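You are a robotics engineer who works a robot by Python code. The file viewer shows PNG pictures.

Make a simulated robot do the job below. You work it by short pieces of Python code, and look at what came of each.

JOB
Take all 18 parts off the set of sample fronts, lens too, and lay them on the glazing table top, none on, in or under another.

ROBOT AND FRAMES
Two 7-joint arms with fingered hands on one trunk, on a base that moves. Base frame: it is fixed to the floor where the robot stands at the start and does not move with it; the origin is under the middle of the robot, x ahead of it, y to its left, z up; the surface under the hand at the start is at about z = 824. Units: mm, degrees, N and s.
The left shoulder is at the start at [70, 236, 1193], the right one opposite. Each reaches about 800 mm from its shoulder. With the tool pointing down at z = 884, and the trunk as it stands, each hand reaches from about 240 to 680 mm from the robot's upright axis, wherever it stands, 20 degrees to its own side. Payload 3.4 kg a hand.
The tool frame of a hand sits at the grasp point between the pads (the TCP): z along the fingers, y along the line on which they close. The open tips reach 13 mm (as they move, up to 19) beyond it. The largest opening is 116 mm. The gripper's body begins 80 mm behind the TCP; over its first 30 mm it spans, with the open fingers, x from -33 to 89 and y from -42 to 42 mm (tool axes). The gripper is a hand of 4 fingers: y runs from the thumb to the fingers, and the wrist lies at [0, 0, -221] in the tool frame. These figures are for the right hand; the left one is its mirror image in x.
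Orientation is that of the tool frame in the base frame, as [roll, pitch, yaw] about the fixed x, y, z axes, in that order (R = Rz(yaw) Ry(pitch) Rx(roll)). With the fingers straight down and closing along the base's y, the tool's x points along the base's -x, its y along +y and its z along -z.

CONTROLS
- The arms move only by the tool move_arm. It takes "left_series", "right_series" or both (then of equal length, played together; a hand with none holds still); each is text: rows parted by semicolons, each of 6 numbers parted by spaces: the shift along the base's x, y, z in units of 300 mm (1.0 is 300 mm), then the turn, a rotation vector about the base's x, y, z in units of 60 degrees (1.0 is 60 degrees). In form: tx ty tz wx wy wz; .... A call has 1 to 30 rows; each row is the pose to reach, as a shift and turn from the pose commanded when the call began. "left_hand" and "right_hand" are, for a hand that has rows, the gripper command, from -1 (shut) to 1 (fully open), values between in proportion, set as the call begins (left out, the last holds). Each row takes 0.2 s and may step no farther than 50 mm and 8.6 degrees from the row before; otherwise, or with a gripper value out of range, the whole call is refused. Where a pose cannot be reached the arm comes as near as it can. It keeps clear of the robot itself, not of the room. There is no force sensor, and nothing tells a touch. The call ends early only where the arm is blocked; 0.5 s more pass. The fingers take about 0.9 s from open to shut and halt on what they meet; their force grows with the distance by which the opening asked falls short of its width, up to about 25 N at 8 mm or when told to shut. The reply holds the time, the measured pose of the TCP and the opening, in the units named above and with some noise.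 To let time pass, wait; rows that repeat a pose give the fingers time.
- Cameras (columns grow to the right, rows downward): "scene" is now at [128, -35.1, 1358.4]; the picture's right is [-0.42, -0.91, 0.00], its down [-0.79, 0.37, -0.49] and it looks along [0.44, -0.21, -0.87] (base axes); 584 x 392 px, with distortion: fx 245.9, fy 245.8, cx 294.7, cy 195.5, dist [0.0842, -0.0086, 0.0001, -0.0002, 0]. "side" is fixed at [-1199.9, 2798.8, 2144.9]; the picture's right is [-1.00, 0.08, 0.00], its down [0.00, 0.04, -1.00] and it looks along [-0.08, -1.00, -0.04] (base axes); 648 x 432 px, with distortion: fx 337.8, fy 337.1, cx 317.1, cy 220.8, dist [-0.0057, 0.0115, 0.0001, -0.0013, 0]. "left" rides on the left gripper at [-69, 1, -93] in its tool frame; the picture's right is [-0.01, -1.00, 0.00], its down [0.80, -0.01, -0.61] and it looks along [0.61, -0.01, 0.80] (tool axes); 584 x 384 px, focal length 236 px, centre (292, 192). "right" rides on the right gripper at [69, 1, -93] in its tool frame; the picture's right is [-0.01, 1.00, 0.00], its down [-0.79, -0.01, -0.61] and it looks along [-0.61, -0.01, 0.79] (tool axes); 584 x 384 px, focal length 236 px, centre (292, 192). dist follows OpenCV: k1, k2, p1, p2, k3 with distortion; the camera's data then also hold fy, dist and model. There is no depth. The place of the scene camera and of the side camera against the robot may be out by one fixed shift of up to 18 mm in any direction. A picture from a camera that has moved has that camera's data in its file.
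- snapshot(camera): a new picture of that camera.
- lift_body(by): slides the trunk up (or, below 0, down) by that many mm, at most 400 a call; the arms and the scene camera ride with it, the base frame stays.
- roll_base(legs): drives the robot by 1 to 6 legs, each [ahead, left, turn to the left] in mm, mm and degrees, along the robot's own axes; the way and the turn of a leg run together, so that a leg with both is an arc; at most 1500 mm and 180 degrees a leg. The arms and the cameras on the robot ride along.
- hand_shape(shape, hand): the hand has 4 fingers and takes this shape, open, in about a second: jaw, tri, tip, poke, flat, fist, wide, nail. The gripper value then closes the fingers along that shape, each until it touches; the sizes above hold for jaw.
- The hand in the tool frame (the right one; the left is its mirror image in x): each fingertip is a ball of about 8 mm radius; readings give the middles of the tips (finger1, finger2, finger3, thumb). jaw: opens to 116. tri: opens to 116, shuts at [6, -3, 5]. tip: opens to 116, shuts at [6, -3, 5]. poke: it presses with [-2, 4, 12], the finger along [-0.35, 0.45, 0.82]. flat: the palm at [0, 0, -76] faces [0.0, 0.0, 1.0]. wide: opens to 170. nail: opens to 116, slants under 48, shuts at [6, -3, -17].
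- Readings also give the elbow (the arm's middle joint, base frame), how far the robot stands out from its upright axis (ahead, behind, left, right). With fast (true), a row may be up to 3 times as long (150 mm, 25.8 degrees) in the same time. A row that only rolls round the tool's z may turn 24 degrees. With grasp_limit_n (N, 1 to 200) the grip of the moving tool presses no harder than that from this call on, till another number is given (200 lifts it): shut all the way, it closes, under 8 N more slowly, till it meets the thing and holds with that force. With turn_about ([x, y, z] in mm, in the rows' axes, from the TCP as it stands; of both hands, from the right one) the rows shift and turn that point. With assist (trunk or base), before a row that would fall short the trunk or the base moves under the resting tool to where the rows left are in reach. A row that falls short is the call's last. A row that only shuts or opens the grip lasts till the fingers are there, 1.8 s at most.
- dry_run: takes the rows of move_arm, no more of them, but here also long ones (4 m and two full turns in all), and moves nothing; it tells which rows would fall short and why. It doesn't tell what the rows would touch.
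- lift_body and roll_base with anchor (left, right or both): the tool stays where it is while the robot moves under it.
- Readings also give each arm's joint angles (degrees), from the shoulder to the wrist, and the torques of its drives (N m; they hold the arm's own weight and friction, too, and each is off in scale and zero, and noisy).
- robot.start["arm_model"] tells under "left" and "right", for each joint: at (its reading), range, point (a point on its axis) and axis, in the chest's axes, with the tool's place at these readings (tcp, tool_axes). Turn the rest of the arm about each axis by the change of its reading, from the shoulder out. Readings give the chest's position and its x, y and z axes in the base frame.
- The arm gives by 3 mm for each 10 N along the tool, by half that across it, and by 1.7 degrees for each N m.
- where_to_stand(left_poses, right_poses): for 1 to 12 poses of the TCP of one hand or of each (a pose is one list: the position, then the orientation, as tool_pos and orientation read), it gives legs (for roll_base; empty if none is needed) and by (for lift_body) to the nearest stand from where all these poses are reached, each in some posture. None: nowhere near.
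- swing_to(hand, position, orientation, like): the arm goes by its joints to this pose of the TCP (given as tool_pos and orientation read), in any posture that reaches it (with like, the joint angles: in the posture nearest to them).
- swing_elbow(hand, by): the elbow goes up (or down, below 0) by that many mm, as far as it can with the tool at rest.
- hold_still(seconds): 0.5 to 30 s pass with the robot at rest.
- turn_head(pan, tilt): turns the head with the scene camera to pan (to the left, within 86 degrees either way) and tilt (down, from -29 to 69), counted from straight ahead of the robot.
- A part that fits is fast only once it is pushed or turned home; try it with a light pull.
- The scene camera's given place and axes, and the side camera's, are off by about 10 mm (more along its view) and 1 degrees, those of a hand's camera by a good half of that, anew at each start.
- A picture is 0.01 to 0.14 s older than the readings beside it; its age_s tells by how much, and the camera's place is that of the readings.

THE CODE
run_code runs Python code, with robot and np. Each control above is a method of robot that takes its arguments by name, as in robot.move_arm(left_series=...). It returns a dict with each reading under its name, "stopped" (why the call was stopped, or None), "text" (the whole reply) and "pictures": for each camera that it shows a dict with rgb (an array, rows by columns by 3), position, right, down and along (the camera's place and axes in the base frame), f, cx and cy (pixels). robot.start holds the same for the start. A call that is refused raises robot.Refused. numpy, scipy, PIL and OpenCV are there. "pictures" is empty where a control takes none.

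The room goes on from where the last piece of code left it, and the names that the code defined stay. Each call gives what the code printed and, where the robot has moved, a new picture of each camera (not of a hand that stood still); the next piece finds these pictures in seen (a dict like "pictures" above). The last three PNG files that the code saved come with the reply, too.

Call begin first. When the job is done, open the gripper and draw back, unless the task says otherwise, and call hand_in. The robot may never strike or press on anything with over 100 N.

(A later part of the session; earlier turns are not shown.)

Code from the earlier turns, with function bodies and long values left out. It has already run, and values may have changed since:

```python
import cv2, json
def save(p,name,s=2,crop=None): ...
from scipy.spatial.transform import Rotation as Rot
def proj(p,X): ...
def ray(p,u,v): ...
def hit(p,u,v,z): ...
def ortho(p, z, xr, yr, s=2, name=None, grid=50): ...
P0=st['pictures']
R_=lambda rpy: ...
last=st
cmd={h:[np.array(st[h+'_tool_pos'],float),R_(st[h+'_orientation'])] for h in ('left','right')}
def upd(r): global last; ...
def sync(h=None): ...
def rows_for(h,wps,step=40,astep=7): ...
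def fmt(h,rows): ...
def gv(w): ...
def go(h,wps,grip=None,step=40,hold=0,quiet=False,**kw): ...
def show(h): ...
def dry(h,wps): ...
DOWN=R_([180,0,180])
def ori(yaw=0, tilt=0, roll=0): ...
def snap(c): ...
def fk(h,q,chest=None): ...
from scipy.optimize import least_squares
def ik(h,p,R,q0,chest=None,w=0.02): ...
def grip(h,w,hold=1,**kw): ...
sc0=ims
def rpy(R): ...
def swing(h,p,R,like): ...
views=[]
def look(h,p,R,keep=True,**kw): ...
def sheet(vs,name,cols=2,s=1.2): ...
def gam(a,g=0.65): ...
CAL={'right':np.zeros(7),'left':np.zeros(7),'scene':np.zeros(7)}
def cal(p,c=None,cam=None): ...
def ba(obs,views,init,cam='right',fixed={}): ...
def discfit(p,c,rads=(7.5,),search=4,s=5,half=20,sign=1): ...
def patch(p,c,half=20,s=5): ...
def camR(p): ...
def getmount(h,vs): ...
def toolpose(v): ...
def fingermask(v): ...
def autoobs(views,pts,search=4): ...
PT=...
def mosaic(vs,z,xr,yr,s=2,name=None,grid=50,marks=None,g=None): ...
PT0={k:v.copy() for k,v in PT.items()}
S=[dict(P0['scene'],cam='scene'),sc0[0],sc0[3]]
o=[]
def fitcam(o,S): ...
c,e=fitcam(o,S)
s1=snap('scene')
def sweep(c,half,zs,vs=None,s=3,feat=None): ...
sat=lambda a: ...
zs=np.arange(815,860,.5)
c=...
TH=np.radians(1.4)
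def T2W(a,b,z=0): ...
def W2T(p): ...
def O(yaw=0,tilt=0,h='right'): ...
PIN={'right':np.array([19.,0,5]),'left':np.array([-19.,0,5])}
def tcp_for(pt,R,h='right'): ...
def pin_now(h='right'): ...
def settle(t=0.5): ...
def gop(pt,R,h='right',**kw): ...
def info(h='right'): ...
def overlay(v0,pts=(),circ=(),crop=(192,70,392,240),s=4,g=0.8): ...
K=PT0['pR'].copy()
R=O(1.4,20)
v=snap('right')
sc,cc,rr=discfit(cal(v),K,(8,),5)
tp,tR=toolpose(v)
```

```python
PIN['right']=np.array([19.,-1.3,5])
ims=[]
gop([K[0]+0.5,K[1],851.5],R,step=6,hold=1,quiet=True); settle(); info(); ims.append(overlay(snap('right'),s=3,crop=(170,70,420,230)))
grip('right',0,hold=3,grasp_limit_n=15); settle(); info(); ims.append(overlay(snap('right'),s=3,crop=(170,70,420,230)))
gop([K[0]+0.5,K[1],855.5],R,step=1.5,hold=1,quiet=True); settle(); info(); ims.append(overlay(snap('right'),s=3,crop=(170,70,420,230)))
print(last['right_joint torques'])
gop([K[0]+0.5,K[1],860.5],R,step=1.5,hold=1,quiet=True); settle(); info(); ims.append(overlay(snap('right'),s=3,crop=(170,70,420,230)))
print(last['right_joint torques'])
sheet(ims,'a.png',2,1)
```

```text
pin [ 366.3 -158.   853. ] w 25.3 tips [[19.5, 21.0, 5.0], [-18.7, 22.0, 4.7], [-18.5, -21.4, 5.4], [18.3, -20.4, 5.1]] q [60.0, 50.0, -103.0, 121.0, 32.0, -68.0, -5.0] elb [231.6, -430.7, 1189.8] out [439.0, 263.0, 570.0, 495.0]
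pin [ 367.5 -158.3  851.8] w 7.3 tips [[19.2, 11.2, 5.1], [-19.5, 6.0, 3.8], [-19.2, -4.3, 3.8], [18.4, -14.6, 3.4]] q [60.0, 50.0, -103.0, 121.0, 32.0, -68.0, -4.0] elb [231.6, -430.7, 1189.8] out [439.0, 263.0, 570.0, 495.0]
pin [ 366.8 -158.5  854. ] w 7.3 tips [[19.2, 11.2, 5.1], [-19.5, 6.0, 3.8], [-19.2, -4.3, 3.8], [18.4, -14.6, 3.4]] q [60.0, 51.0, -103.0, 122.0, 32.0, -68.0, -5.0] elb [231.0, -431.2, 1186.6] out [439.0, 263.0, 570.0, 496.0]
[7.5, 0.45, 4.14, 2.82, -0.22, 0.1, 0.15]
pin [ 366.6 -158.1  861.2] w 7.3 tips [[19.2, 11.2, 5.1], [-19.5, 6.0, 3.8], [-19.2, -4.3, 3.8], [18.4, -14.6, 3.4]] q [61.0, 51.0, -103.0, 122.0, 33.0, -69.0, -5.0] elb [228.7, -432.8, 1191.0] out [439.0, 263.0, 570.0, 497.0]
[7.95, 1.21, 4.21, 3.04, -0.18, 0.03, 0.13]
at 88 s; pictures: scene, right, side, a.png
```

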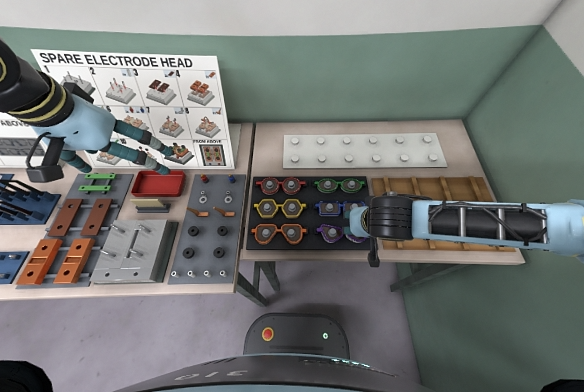

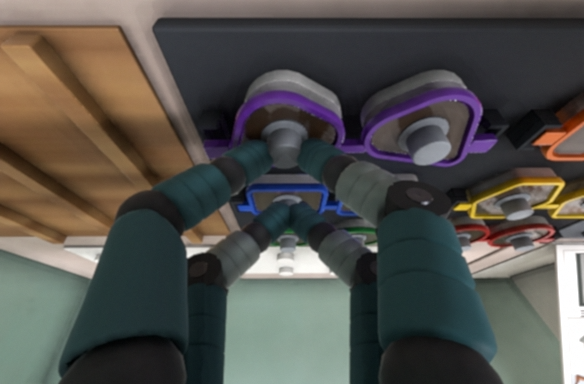

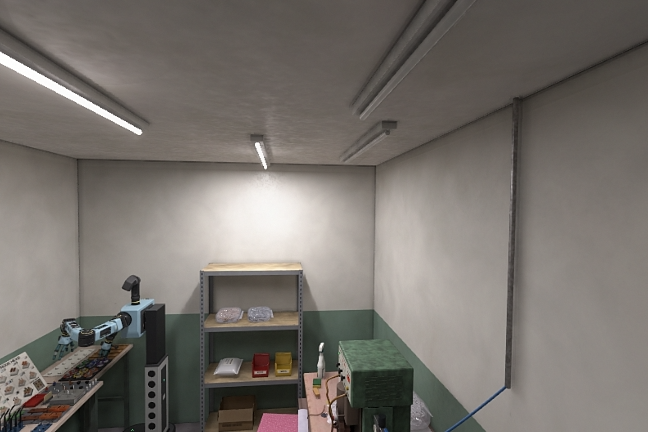

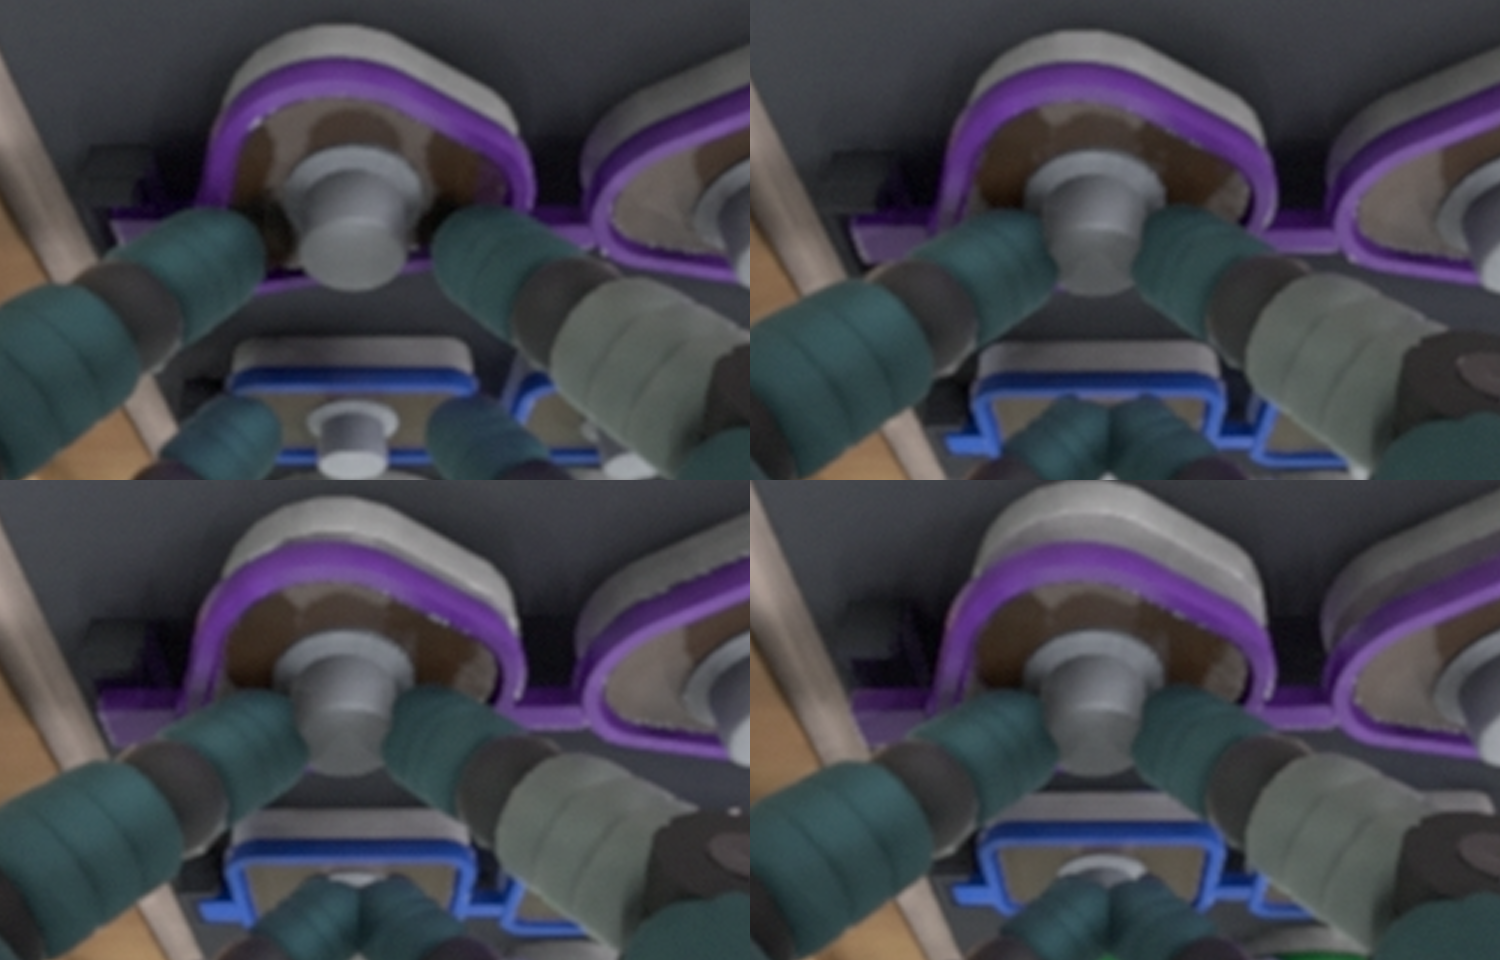

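```python
gop([K[0]+0.5,K[1],851.3],R,step=2,hold=1,quiet=True); settle()
grip('right',26,hold=2); settle(); info()
gop([K[0]+0.5,K[1],872],R,step=8,quiet=True)
R=O(91.4,0)
print(dry('right',[(tcp_for([K[0],K[1],900],O(46,10)),O(46,10)),(tcp_for([K[0],K[1],890],R),R),(tcp_for([K[0],K[1],851],O(91.4,-12)),O(91.4,-12))]))
gop([K[0]+10,K[1],900],O(10,15),quiet=True); info()
r=upd(robot.swing_elbow(hand='right',by=60)); print(r['text'][-900:]); info()
```

```text
pin [ 366.7 -156.6  852.8] w 25.6 tips [[19.1, 21.2, 4.4], [-19.6, 21.3, 3.7], [-19.2, -20.5, 4.7], [19.1, -19.8, 3.8]] q [60.0, 50.0, -103.0, 121.0, 32.0, -68.0, -5.0] elb [231.6, -431.3, 1186.0] out [439.0, 263.0, 570.0, 494.0]
every row is in reach
right fingertips at the last pose, as now bent (base frame): [[344.0, -158.0, 851.0], [343.0, -121.0, 844.0], [385.0, -120.0, 843.0], [386.0, -157.0, 852.0]]
pin [ 376.1 -158.4  900.2] w 26.5 tips [[19.1, 21.2, 4.4], [-19.6, 21.3, 3.7], [-19.2, -20.5, 4.7], [19.4, -21.1, 3.6]] q [68.0, 53.0, -101.0, 123.0, 48.0, -69.0, -20.0] elb [237.4, -438.5, 1218.3] out [439.0, 263.0, 570.0, 502.0]
6.1, 4.8], [19.0, 65.5, 5.0], [18.7, -66.1, 4.4], [-19.3, -65.5, 5.1]]
left_joint angles: [78.3, 81.0, -72.2, 127.5, 85.3, -89.0, -44.4]
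left_joint torques: [5.97, 1.7, 6.03, -0.68, -0.11, 0.02, 0.06]
left_elbow: [130.3, 500.4, 1286.5]
right_tool_pos: [392.3, -154.1, 909.7]
right_orientation: [179.7, 15.0, -169.9]
right_grip_width: 26.5
right_shape: jaw
right_fingertips: [[19.1, 21.2, 4.4], [-19.6, 21.3, 3.7], [-19.2, -20.5, 4.7], [19.4, -21.1, 3.6]]
right_joint angles: [89.8, 47.4, -123.6, 123.3, 53.0, -58.2, -10.6]
right_joint torques: [9.21, -1.14, 4.7, 1.42, -0.03, 0.01, 0.11]
right_elbow: [265.9, -424.1, 1275.3]
trunk travel left (down, up): [-798.0, 142.0]
robot x, y, heading: [-7.4, -2.8, 0.2]
stands out: [439.0, 263.0, 570.0, 493.0]
chest position: [-4.6, -1.4, 1290.2]
chest axes: [[1.0, 0.0028, -0.0021], [-0.0028, 1.0, -0.0006], [0.0021, 0.0006, 1.0]]
head pan, tilt: [0.0, 62.0]
pin [ 375.7 -158.3  899.9] w 26.5 tips [[19.1, 21.2, 4.4], [-19.6, 21.3, 3.7], [-19.2, -20.5, 4.7], [19.4, -21.1, 3.6]] q [90.0, 47.0, -124.0, 123.0, 53.0, -58.0, -11.0] elb [265.9, -424.1, 1275.3] out [439.0, 263.0, 570.0, 493.0]
at 95 s; pictures: scene, right, side
```

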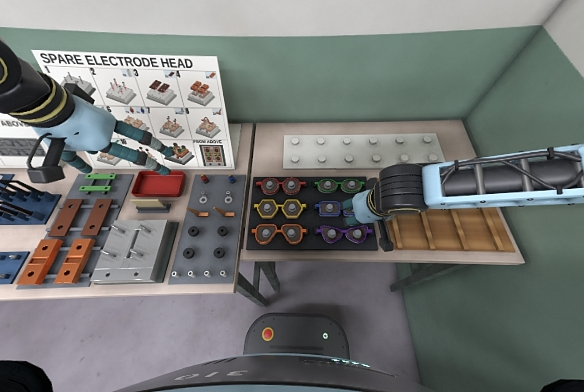

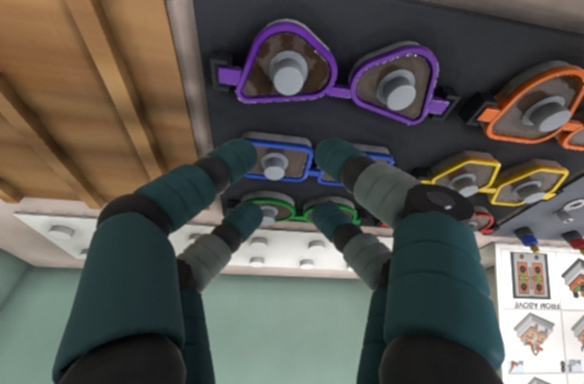

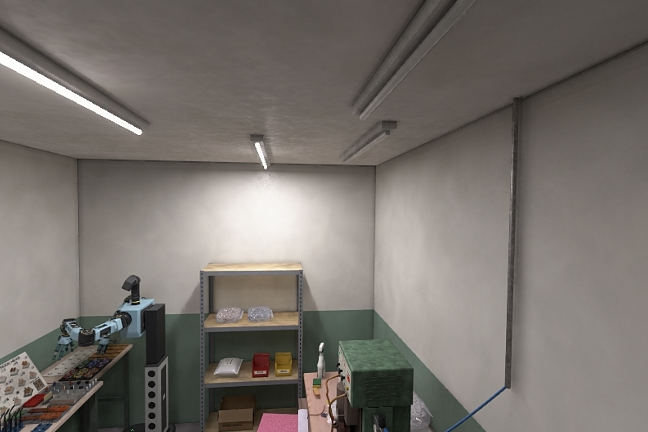

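```python
R=O(91.4,4)
gop([K[0],K[1],875],R,hold=1,quiet=True); settle(); info()
v=snap('right'); sc,cc,rr=discfit(cal(v),K,(8,),5); print(sc,cc-K)
ims=[overlay(v,circ=[(K,8)],s=3,crop=(170,60,420,260))]
K2=(K+cc)/2
gop([K2[0],K2[1],851],R,step=6,hold=1,quiet=True); settle(); info(); ims.append(overlay(snap('right'),s=3,crop=(170,60,420,260)))
grip('right',0,hold=3,grasp_limit_n=20); settle(); info(); ims.append(overlay(snap('right'),s=3,crop=(170,60,420,260)))
print(last['right_joint torques'])
sheet(ims,'a.png',2,1)
```

```text
pin [ 368.  -156.8  874.9] w 26.5 tips [[19.1, 21.2, 4.4], [-19.6, 21.3, 3.7], [-19.2, -20.5, 4.7], [19.4, -21.1, 3.6]] q [90.0, 41.0, -125.0, 114.0, 75.0, -54.0, -104.0] elb [285.7, -398.6, 1268.6] out [439.0, 263.0, 569.0, 470.0]
0.9958048 [1.  0.6 0. ]
pin [ 367.1 -156.3  854.1] w 25.8 tips [[18.8, 21.3, 3.8], [-19.6, 21.3, 3.7], [-19.2, -20.5, 4.7], [19.1, -19.6, 5.0]] q [86.0, 39.0, -126.0, 111.0, 72.0, -52.0, -103.0] elb [290.2, -391.9, 1258.8] out [439.0, 263.0, 569.0, 463.0]
pin [ 367.3 -159.2  850.4] w 7.4 tips [[18.5, 13.0, 4.9], [-19.3, 7.5, 4.5], [-18.6, -3.8, 3.7], [18.8, -12.4, 3.1]] q [86.0, 39.0, -126.0, 111.0, 72.0, -52.0, -104.0] elb [287.5, -393.0, 1256.9] out [439.0, 263.0, 569.0, 464.0]
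[9.29, -0.29, 4.16, 1.44, 0.27, 0.1, 0.15]
at 103 s; pictures: scene, right, side, a.png
```

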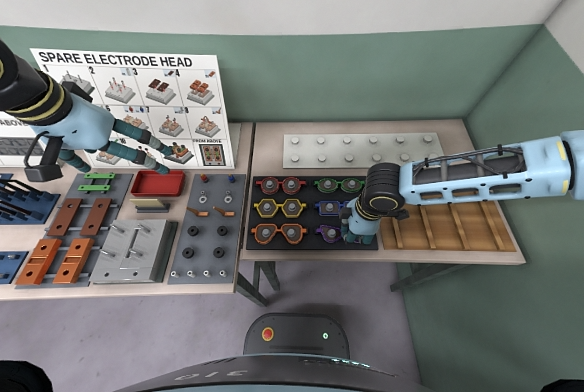

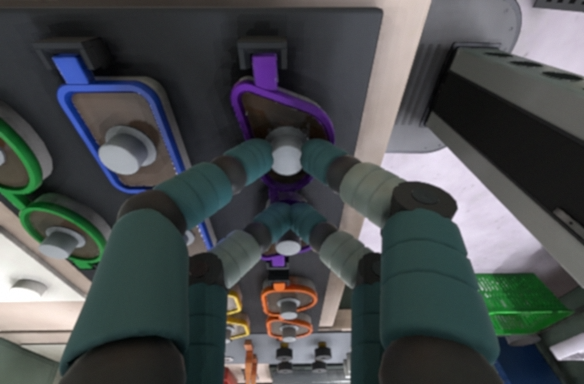

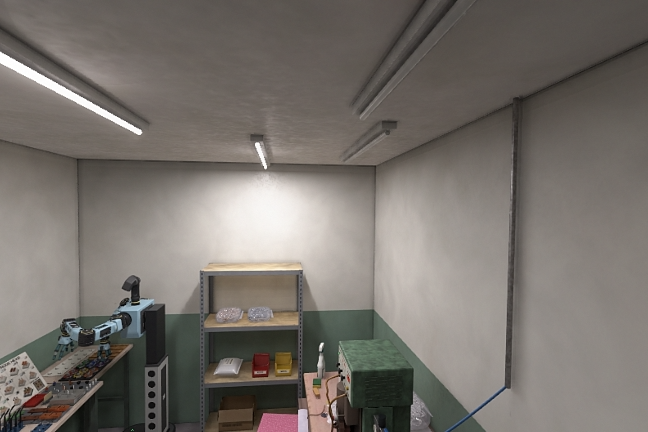

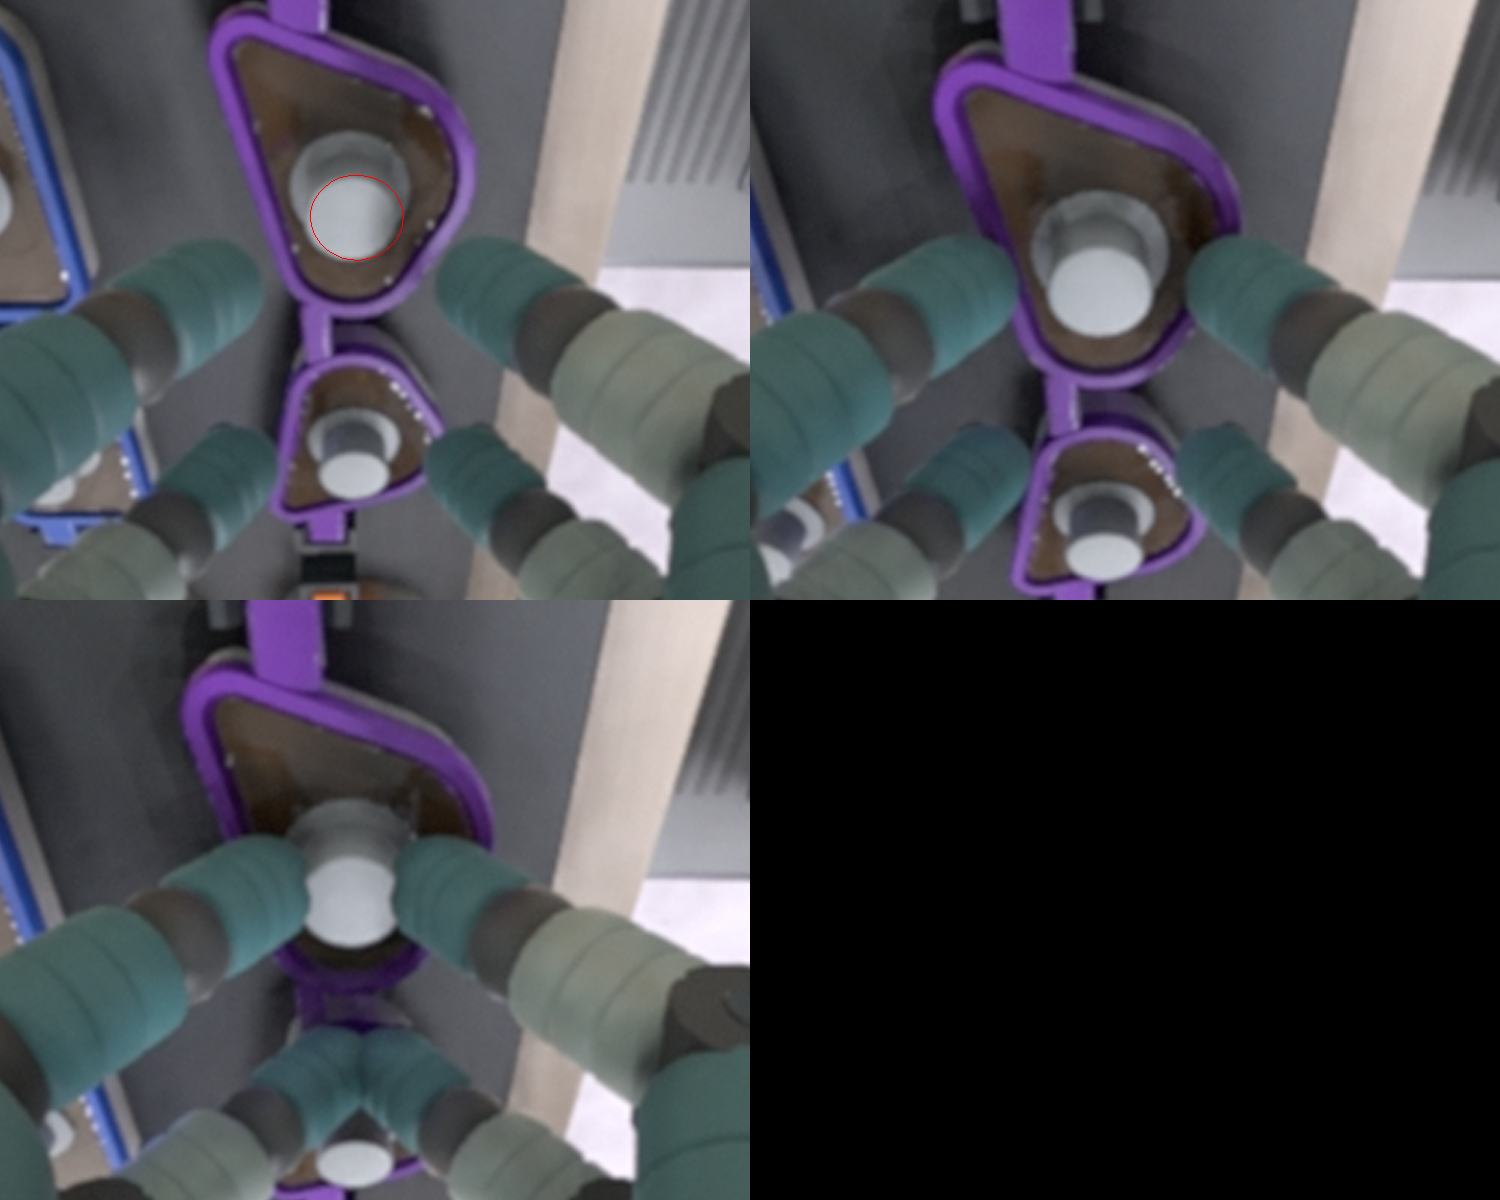

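```python
FAR=np.array([-19.,-1.3,5])
def cmdpt(off,h='right'): return cmd[h][0]+cmd[h][1].apply(off)
def rock(yaw,t0,t1,off,dz=0,n=None,h='right',**kw):
    piv=cmdpt(off,h); n=n or int(np.ceil(abs(t1-t0)/1.5)); w=[]
    for i in range(1,n+1):
        R=O(yaw,t0+(t1-t0)*i/n); w.append((piv+[0,0,dz*i/n]-R.apply(off),R))
    return go(h,w,quiet=True,**kw)
CR=(170,30,420,260)
ims=[]
rock(91.4,4,-2,PIN['right'],hold=1); settle(); info(); print(last['right_orientation'],last['right_joint torques']); ims.append(overlay(snap('right'),s=3,crop=CR))
rock(91.4,-2,-6,FAR,hold=1); settle(); info(); print(last['right_orientation'],last['right_joint torques']); ims.append(overlay(snap('right'),s=3,crop=CR))
rock(91.4,-6,-10,FAR,hold=1); settle(); info(); print(last['right_orientation'],last['right_joint torques']); ims.append(overlay(snap('right'),s=3,crop=CR))
sheet(ims,'a.png',2,1)
```

```text
pin [ 367.6 -157.1  852.1] w 7.9 tips [[18.5, 13.0, 4.9], [-19.3, 7.5, 4.5], [-18.8, -3.4, 2.4], [18.8, -11.8, 4.6]] q [86.0, 35.0, -126.0, 110.0, 72.0, -57.0, -100.0] elb [298.8, -377.4, 1254.7] out [439.0, 263.0, 569.0, 445.0]
[-180.0, -1.2, -88.6] [8.44, -0.65, 3.27, 1.17, 0.08, -0.05, 0.09]
pin [ 368.2 -156.7  856.2] w 8.2 tips [[18.5, 13.0, 4.9], [-19.3, 7.5, 4.5], [-18.8, -3.4, 2.4], [19.1, -12.2, 3.6]] q [87.0, 31.0, -126.0, 108.0, 72.0, -62.0, -97.0] elb [308.3, -357.3, 1257.1] out [439.0, 263.0, 570.0, 427.0]
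[179.8, -5.7, -88.6] [8.91, -0.42, 3.03, 0.74, 0.03, -0.25, 0.14]
pin [ 367.8 -155.3  859.2] w 8.1 tips [[18.5, 13.0, 4.9], [-19.2, 6.3, 4.1], [-18.8, -3.4, 2.4], [19.1, -12.2, 3.6]] q [87.0, 28.0, -126.0, 107.0, 73.0, -65.0, -95.0] elb [318.1, -347.4, 1258.2] out [439.0, 263.0, 570.0, 412.0]
[-179.9, -9.7, -88.6] [9.04, -0.22, 2.74, 0.59, 0.02, -0.31, 0.15]
at 108 s; pictures: scene, right, side, a.png
```

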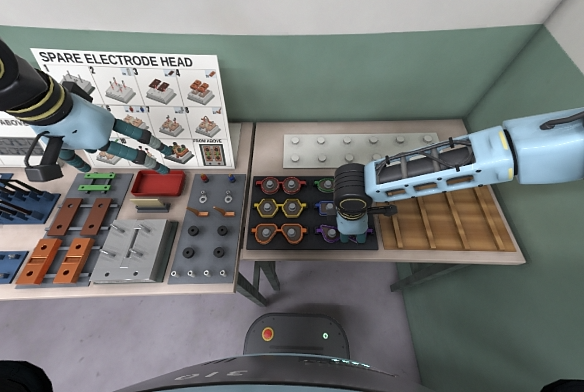

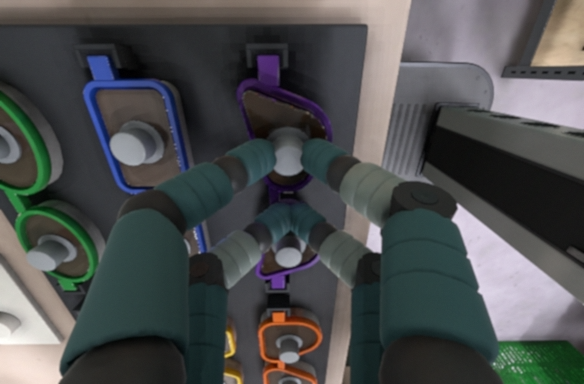

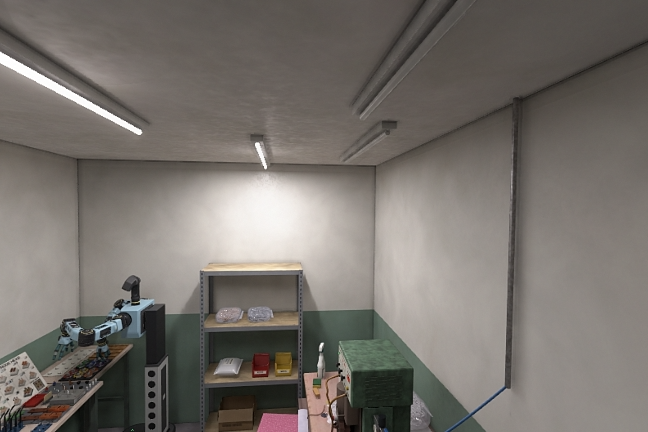

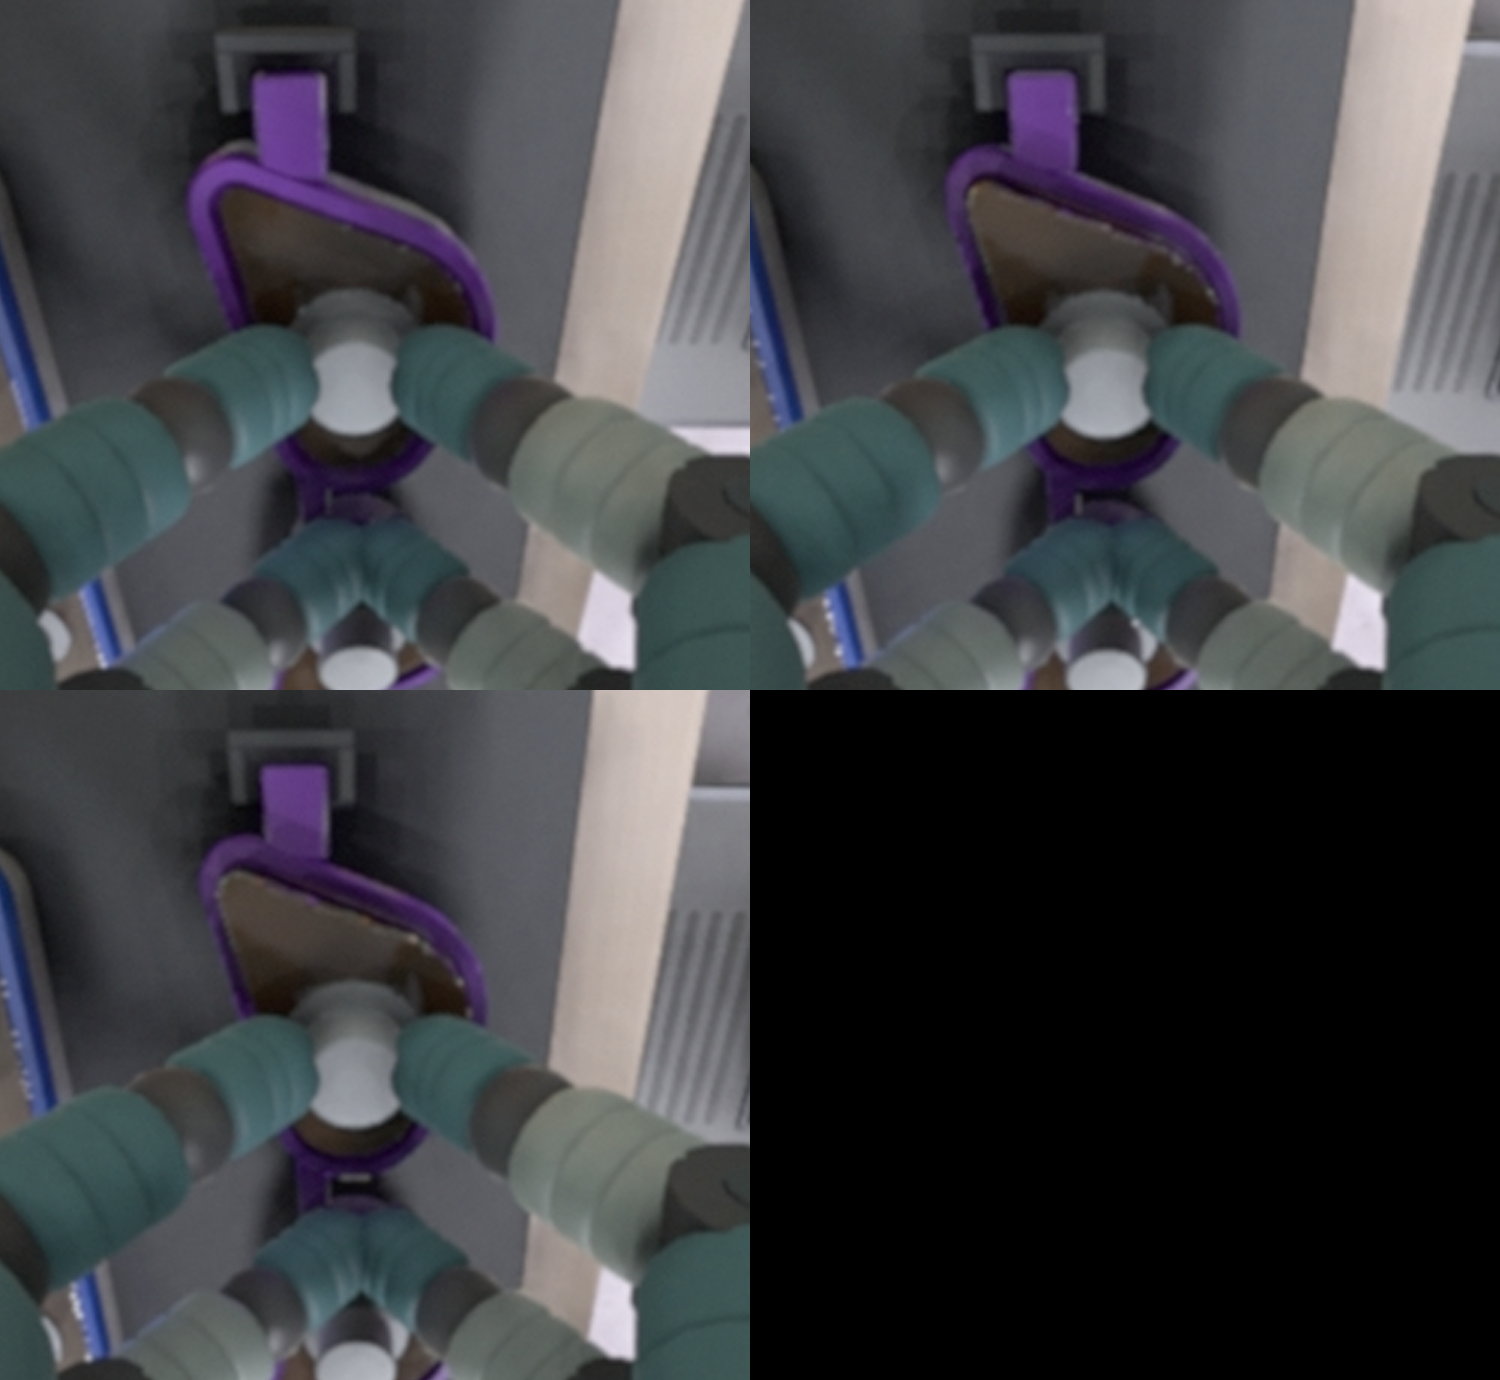

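```python
p=cmdpt(PIN['right']); R=cmd['right'][1]
gop(p+[0,0,8],R,step=3,quiet=True); ims=[overlay(snap('right'),s=3,crop=CR)]
gop(p+[0,0,28],O(91.4,3),step=8,quiet=True,hold=1); settle(); info(); ims.append(overlay(snap('right'),s=3,crop=CR))
sheet(ims,'a.png',2,1)
```

```text
pin [ 367.  -157.8  884.5] w 7.5 tips [[18.5, 13.0, 4.9], [-19.2, 7.8, 3.6], [-19.2, -3.9, 4.6], [18.2, -11.5, 3.6]] q [90.0, 41.0, -124.0, 115.0, 75.0, -57.0, -103.0] elb [288.3, -396.3, 1268.7] out [439.0, 263.0, 569.0, 469.0]
at 110 s; pictures: scene, right, side, a.png
```

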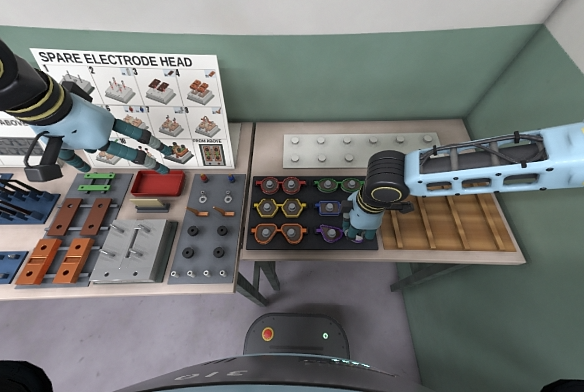

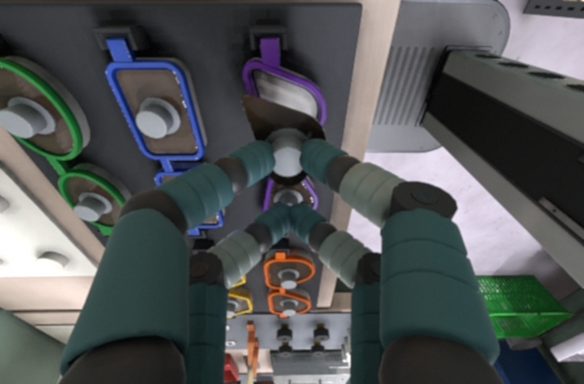

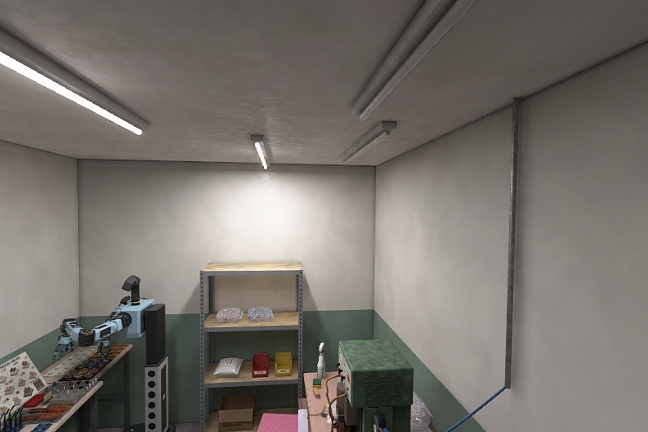

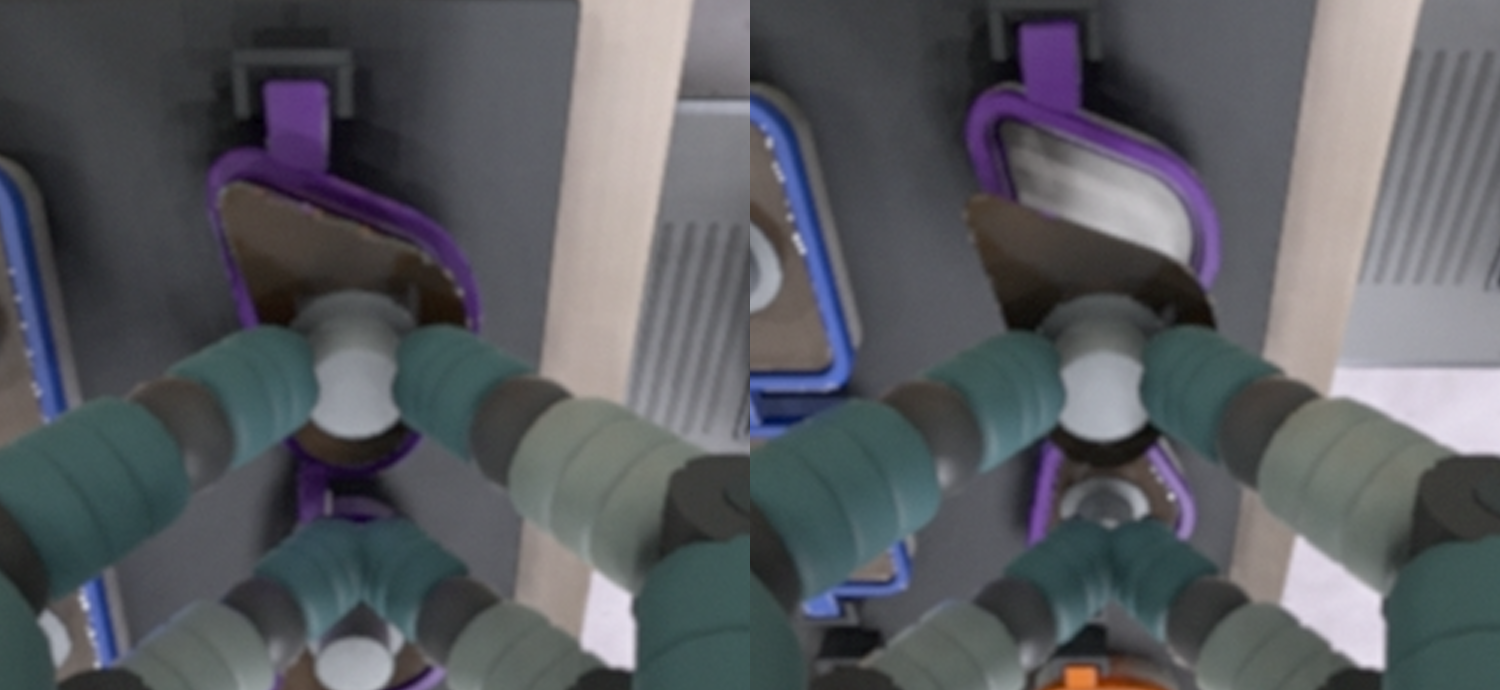

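```python
FEET=[(243,168),(272,168),(243,195),(312,105),(345,105),(312,130),(338,-505),(368,-505)]
def base_clear(c):
    x,y,hd=c; t=np.radians(hd); out=[]
    for f in FEET:
        d=np.array(f)-[x,y]; u=np.array([d[0]*np.cos(t)+d[1]*np.sin(t),-d[0]*np.sin(t)+d[1]*np.cos(t)])
        q=np.array([max(u[0]-98,-u[0]-153,0),max(abs(u[1])-116,0)]); out.append(np.linalg.norm(q)-110)
    return min(out)
def drive(*targets):
    for tg in targets:
        x,y,hd=last['robot x, y, heading']; legs=[]
        if abs(tg[2]-hd)>1.5:
            cl=min(base_clear((x,y,a)) for a in np.linspace(hd,tg[2],8)); assert cl>15,cl
            r=upd(robot.roll_base(legs=[[0,0,float(tg[2]-hd)]])); x,y,hd=last['robot x, y, heading']
        d=np.array(tg[:2])-[x,y]; t=np.radians(hd)
        if np.linalg.norm(d)>6:
            cl=min(base_clear((x+d[0]*s,y+d[1]*s,hd)) for s in np.linspace(0,1,8)); assert cl>15,cl
            r=upd(robot.roll_base(legs=[[float(d[0]*np.cos(t)+d[1]*np.sin(t)),float(-d[0]*np.sin(t)+d[1]*np.cos(t)),0]]))
    sync(); print('base',last['robot x, y, heading'],'clear',round(base_clear(last['robot x, y, heading'])),'R',last['right_tool_pos'],'L',last['left_tool_pos'])
gop([400,-150,930],O(91.4,5),quiet=True)
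drive((40,-40,15)); info()
YAW=1.4
tg=T2W(569,0,836); R=O(90+YAW,4)
print(dry('right',[(tcp_for(tg+[0,0,60],R),R),(tcp_for(tg,R),R)]))
```

```text
base [38.5, -40.2, 14.8] clear 46 R [462.9, -59.9, 937.6] L [355.7, 359.7, 1100.6]
pin [469.3 -77.3 931. ] w 7.8 tips [[18.5, 13.0, 4.9], [-19.2, 7.8, 3.6], [-19.2, -3.9, 4.6], [19.3, -11.8, 3.3]] q [94.0, 42.0, -119.0, 112.0, 84.0, -60.0, -110.0] elb [422.6, -352.2, 1292.7] out [459.0, 263.0, 571.0, 468.0]
every row is in reach
right fingertips at the last pose, as now bent (base frame): [[556.0, 12.0, 836.0], [561.0, 51.0, 838.0], [571.0, 51.0, 838.0], [581.0, 13.0, 836.0]]
at 115 s; pictures: scene, right, left, side
```

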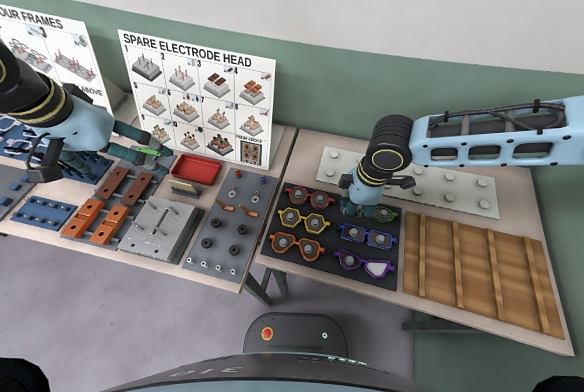

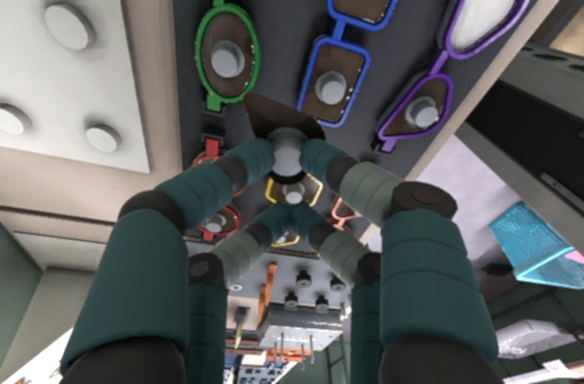

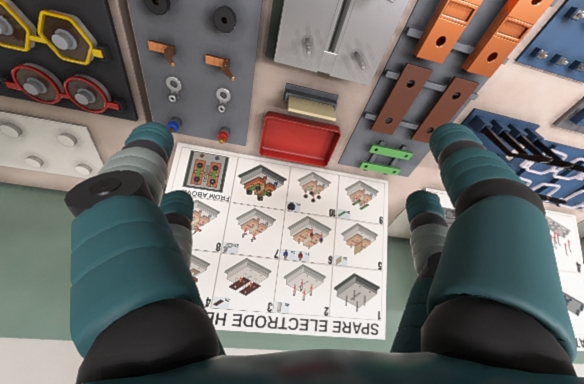

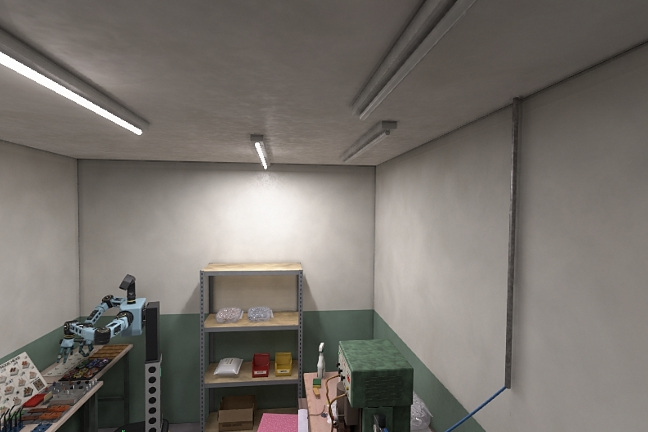

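```python
def rect(a0,a1,b0,b1,z): return np.array([T2W(a,b,z) for a,b in [(a0,b0),(a0,b1),(a1,b1),(a1,b0)]])
MAP=[rect(304.5,772,126,-558,824),rect(582,717,34,-465,826),rect(325,545.5,120,-220,830),rect(327,544.5,-238,-549,826)]
def dens(poly,n=20):
    return np.vstack([np.linspace(poly[i],poly[(i+1)%len(poly)],n,endpoint=False) for i in range(len(poly))])
def ovmap(v0,polys=(),crop=(0,0,584,300),s=2,g=0.8):
    v=cal(v0); im=cv2.resize(gam(v['rgb'],g),None,fx=s,fy=s,interpolation=cv2.INTER_CUBIC)
    t=np.linspace(0,6.283,16,endpoint=False)
    pegs=[c+np.c_[11.5*np.cos(t),11.5*np.sin(t),0*t] for k,c in PEG.items()]
    for col,L in (((255,0,0),MAP+pegs),((255,255,0),list(polys))):
        for P in L:
            Q=dens(P,60 if len(P)==4 else 2); u=(proj(v,Q)+.5)*s
            for i in range(len(u)):
                a,b=u[i],u[(i+1)%len(u)]
                if np.isfinite(a).all() and np.isfinite(b).all() and abs(np.r_[a,b]).max()<5000: cv2.line(im,tuple(a.round().astype(int)),tuple(b.round().astype(int)),col,1)
    return im[crop[1]*s:crop[3]*s,crop[0]*s:crop[2]*s]
PEG={}
for j in range(6):
    PEG['f%d'%j]=T2W(614.2,-3.7-84.8*j,832.7); PEG['k%d'%j]=T2W(685.3,-3.7-84.8*j,832.7)
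print({k:(PT0[k]-PEG[k]).round(1).tolist() for k in PEG if k in PT0})
def regoff(v0,pts=None):
    v=cal(v0); fm=fingermask(v0); o=[]
    for k,c0 in (pts or PEG).items():
        u=proj(v,c0)
        if not(np.isfinite(u).all() and 15<u[0]<569 and 15<u[1]<369) or fm[int(u[1]),int(u[0])]: continue
        if np.linalg.norm(c0-v['position'])>260: continue
        sc,cc,rr=discfit(v,c0,(8,) if k[1] in 'LR' else (11.5,),5)
        if sc>0.5: o.append((k,(cc-c0)[:2].round(1).tolist()))
    return o
go('right',[(tcp_for(tg+[0,0,70],R),R),(tcp_for(tg+[0,0,22],R),R,15)],hold=1,quiet=True); settle(); info()
v=snap('right'); print(regoff(v),regoff(v,{k:PT0[k] for k in PT0 if k[1] in 'LR'}))
save(ovmap(v),'a.png',1)
```

```text
{'f0': [-0.1, -0.1, 0.0], 'k0': [-2.1, -0.2, 2.0], 'f1': [-0.8, 0.2, 0.5], 'k1': [-0.3, 0.4, 0.7], 'f2': [-0.2, 0.4, 0.0], 'k2': [-0.1, 0.6, 0.4], 'f3': [0.6, -0.0, -1.0], 'k3': [1.2, 0.1, -0.9], 'f4': [0.8, -0.7, -1.1], 'k4': [1.6, -0.5, -1.0], 'f5': [2.7, -3.2, -4.0]}
pin [570.6  13.4 855.9] w 7.8 tips [[18.5, 13.0, 4.9], [-19.2, 7.8, 3.6], [-19.2, -3.9, 4.6], [19.3, -11.8, 3.3]] q [77.0, 13.0, -112.0, 62.0, 92.0, -59.0, -117.0] elb [431.1, -218.2, 1225.8] out [583.0, 263.0, 570.0, 348.0]
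[('f0', [2.0, 1.8]), ('k0', [2.8, 2.2])] [('yR', [2.4, 1.0])]
at 117 s; pictures: scene, right, side, a.png
```

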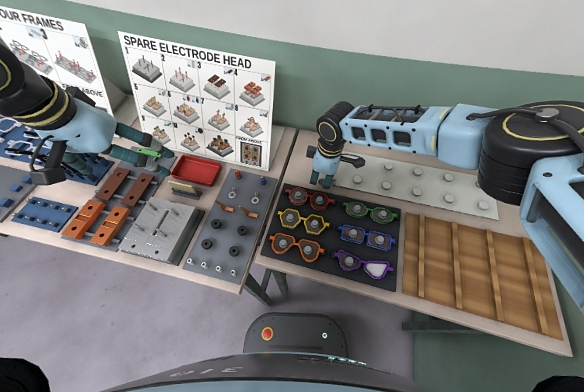

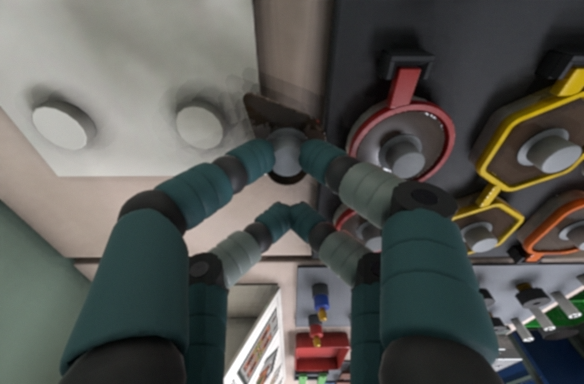

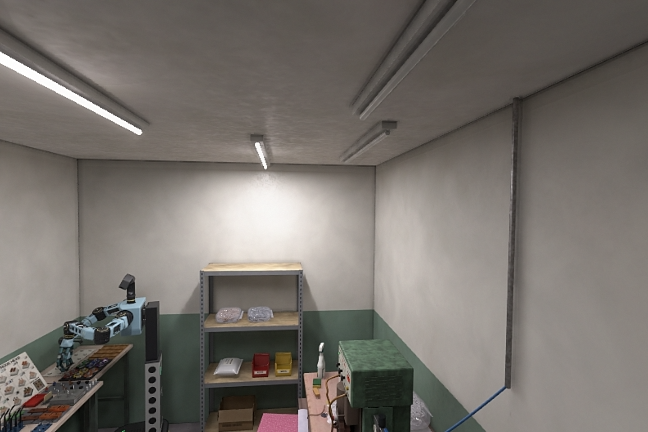

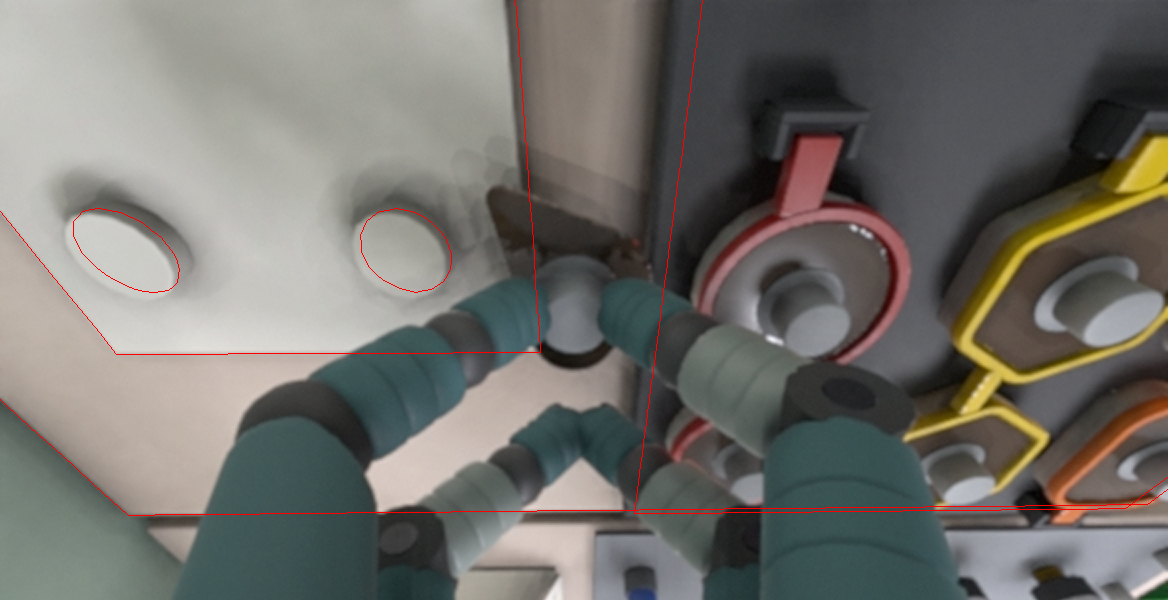

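```python
off=np.array([2.2,1.6,0]); tg=T2W(571,0,836.5)+off
CR2=(150,50,430,250)
ims=[]
gop(tg+[0,0,5],R,step=6,hold=1,quiet=True,grasp_limit_n=8); settle(); info(); ims.append(overlay(snap('right'),s=2,crop=CR2))
gop(tg,R,step=2,hold=1,quiet=True); settle(); info(); print(last['right_joint torques']); ims.append(overlay(snap('right'),s=2,crop=CR2))
gop(tg-[0,0,1.5],R,step=2,hold=1,quiet=True); settle(); info(); print(last['right_joint torques']); ims.append(overlay(snap('right'),s=2,crop=CR2))
sheet(ims,'a.png',3,1)
```

```text
pin [575.2  14.7 840.7] w 7.5 tips [[18.5, 13.0, 4.9], [-19.2, 7.8, 3.6], [-19.7, -4.0, 4.3], [19.3, -13.0, 4.4]] q [74.0, 11.0, -111.0, 57.0, 92.0, -58.0, -119.0] elb [427.7, -214.1, 1213.2] out [588.0, 263.0, 570.0, 338.0]
pin [574.6  14.2 835.6] w 8.0 tips [[19.6, 13.9, 4.2], [-19.2, 7.8, 3.6], [-19.7, -4.0, 4.3], [19.3, -13.0, 4.4]] q [74.0, 11.0, -111.0, 56.0, 92.0, -58.0, -119.0] elb [427.1, -208.1, 1210.7] out [587.0, 263.0, 570.0, 336.0]
[11.38, -1.64, 3.56, 0.5, 0.33, 0.15, 0.15]
pin [574.9  14.2 835.5] w 7.9 tips [[19.6, 13.9, 4.2], [-19.2, 7.8, 3.6], [-19.7, -4.0, 4.3], [19.3, -13.0, 4.4]] q [74.0, 11.0, -111.0, 56.0, 92.0, -58.0, -120.0] elb [425.2, -208.1, 1209.9] out [587.0, 263.0, 570.0, 336.0]
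[10.96, -1.29, 3.26, 0.33, 0.15, 0.13, 0.15]
at 122 s; pictures: scene, right, side, a.png
```

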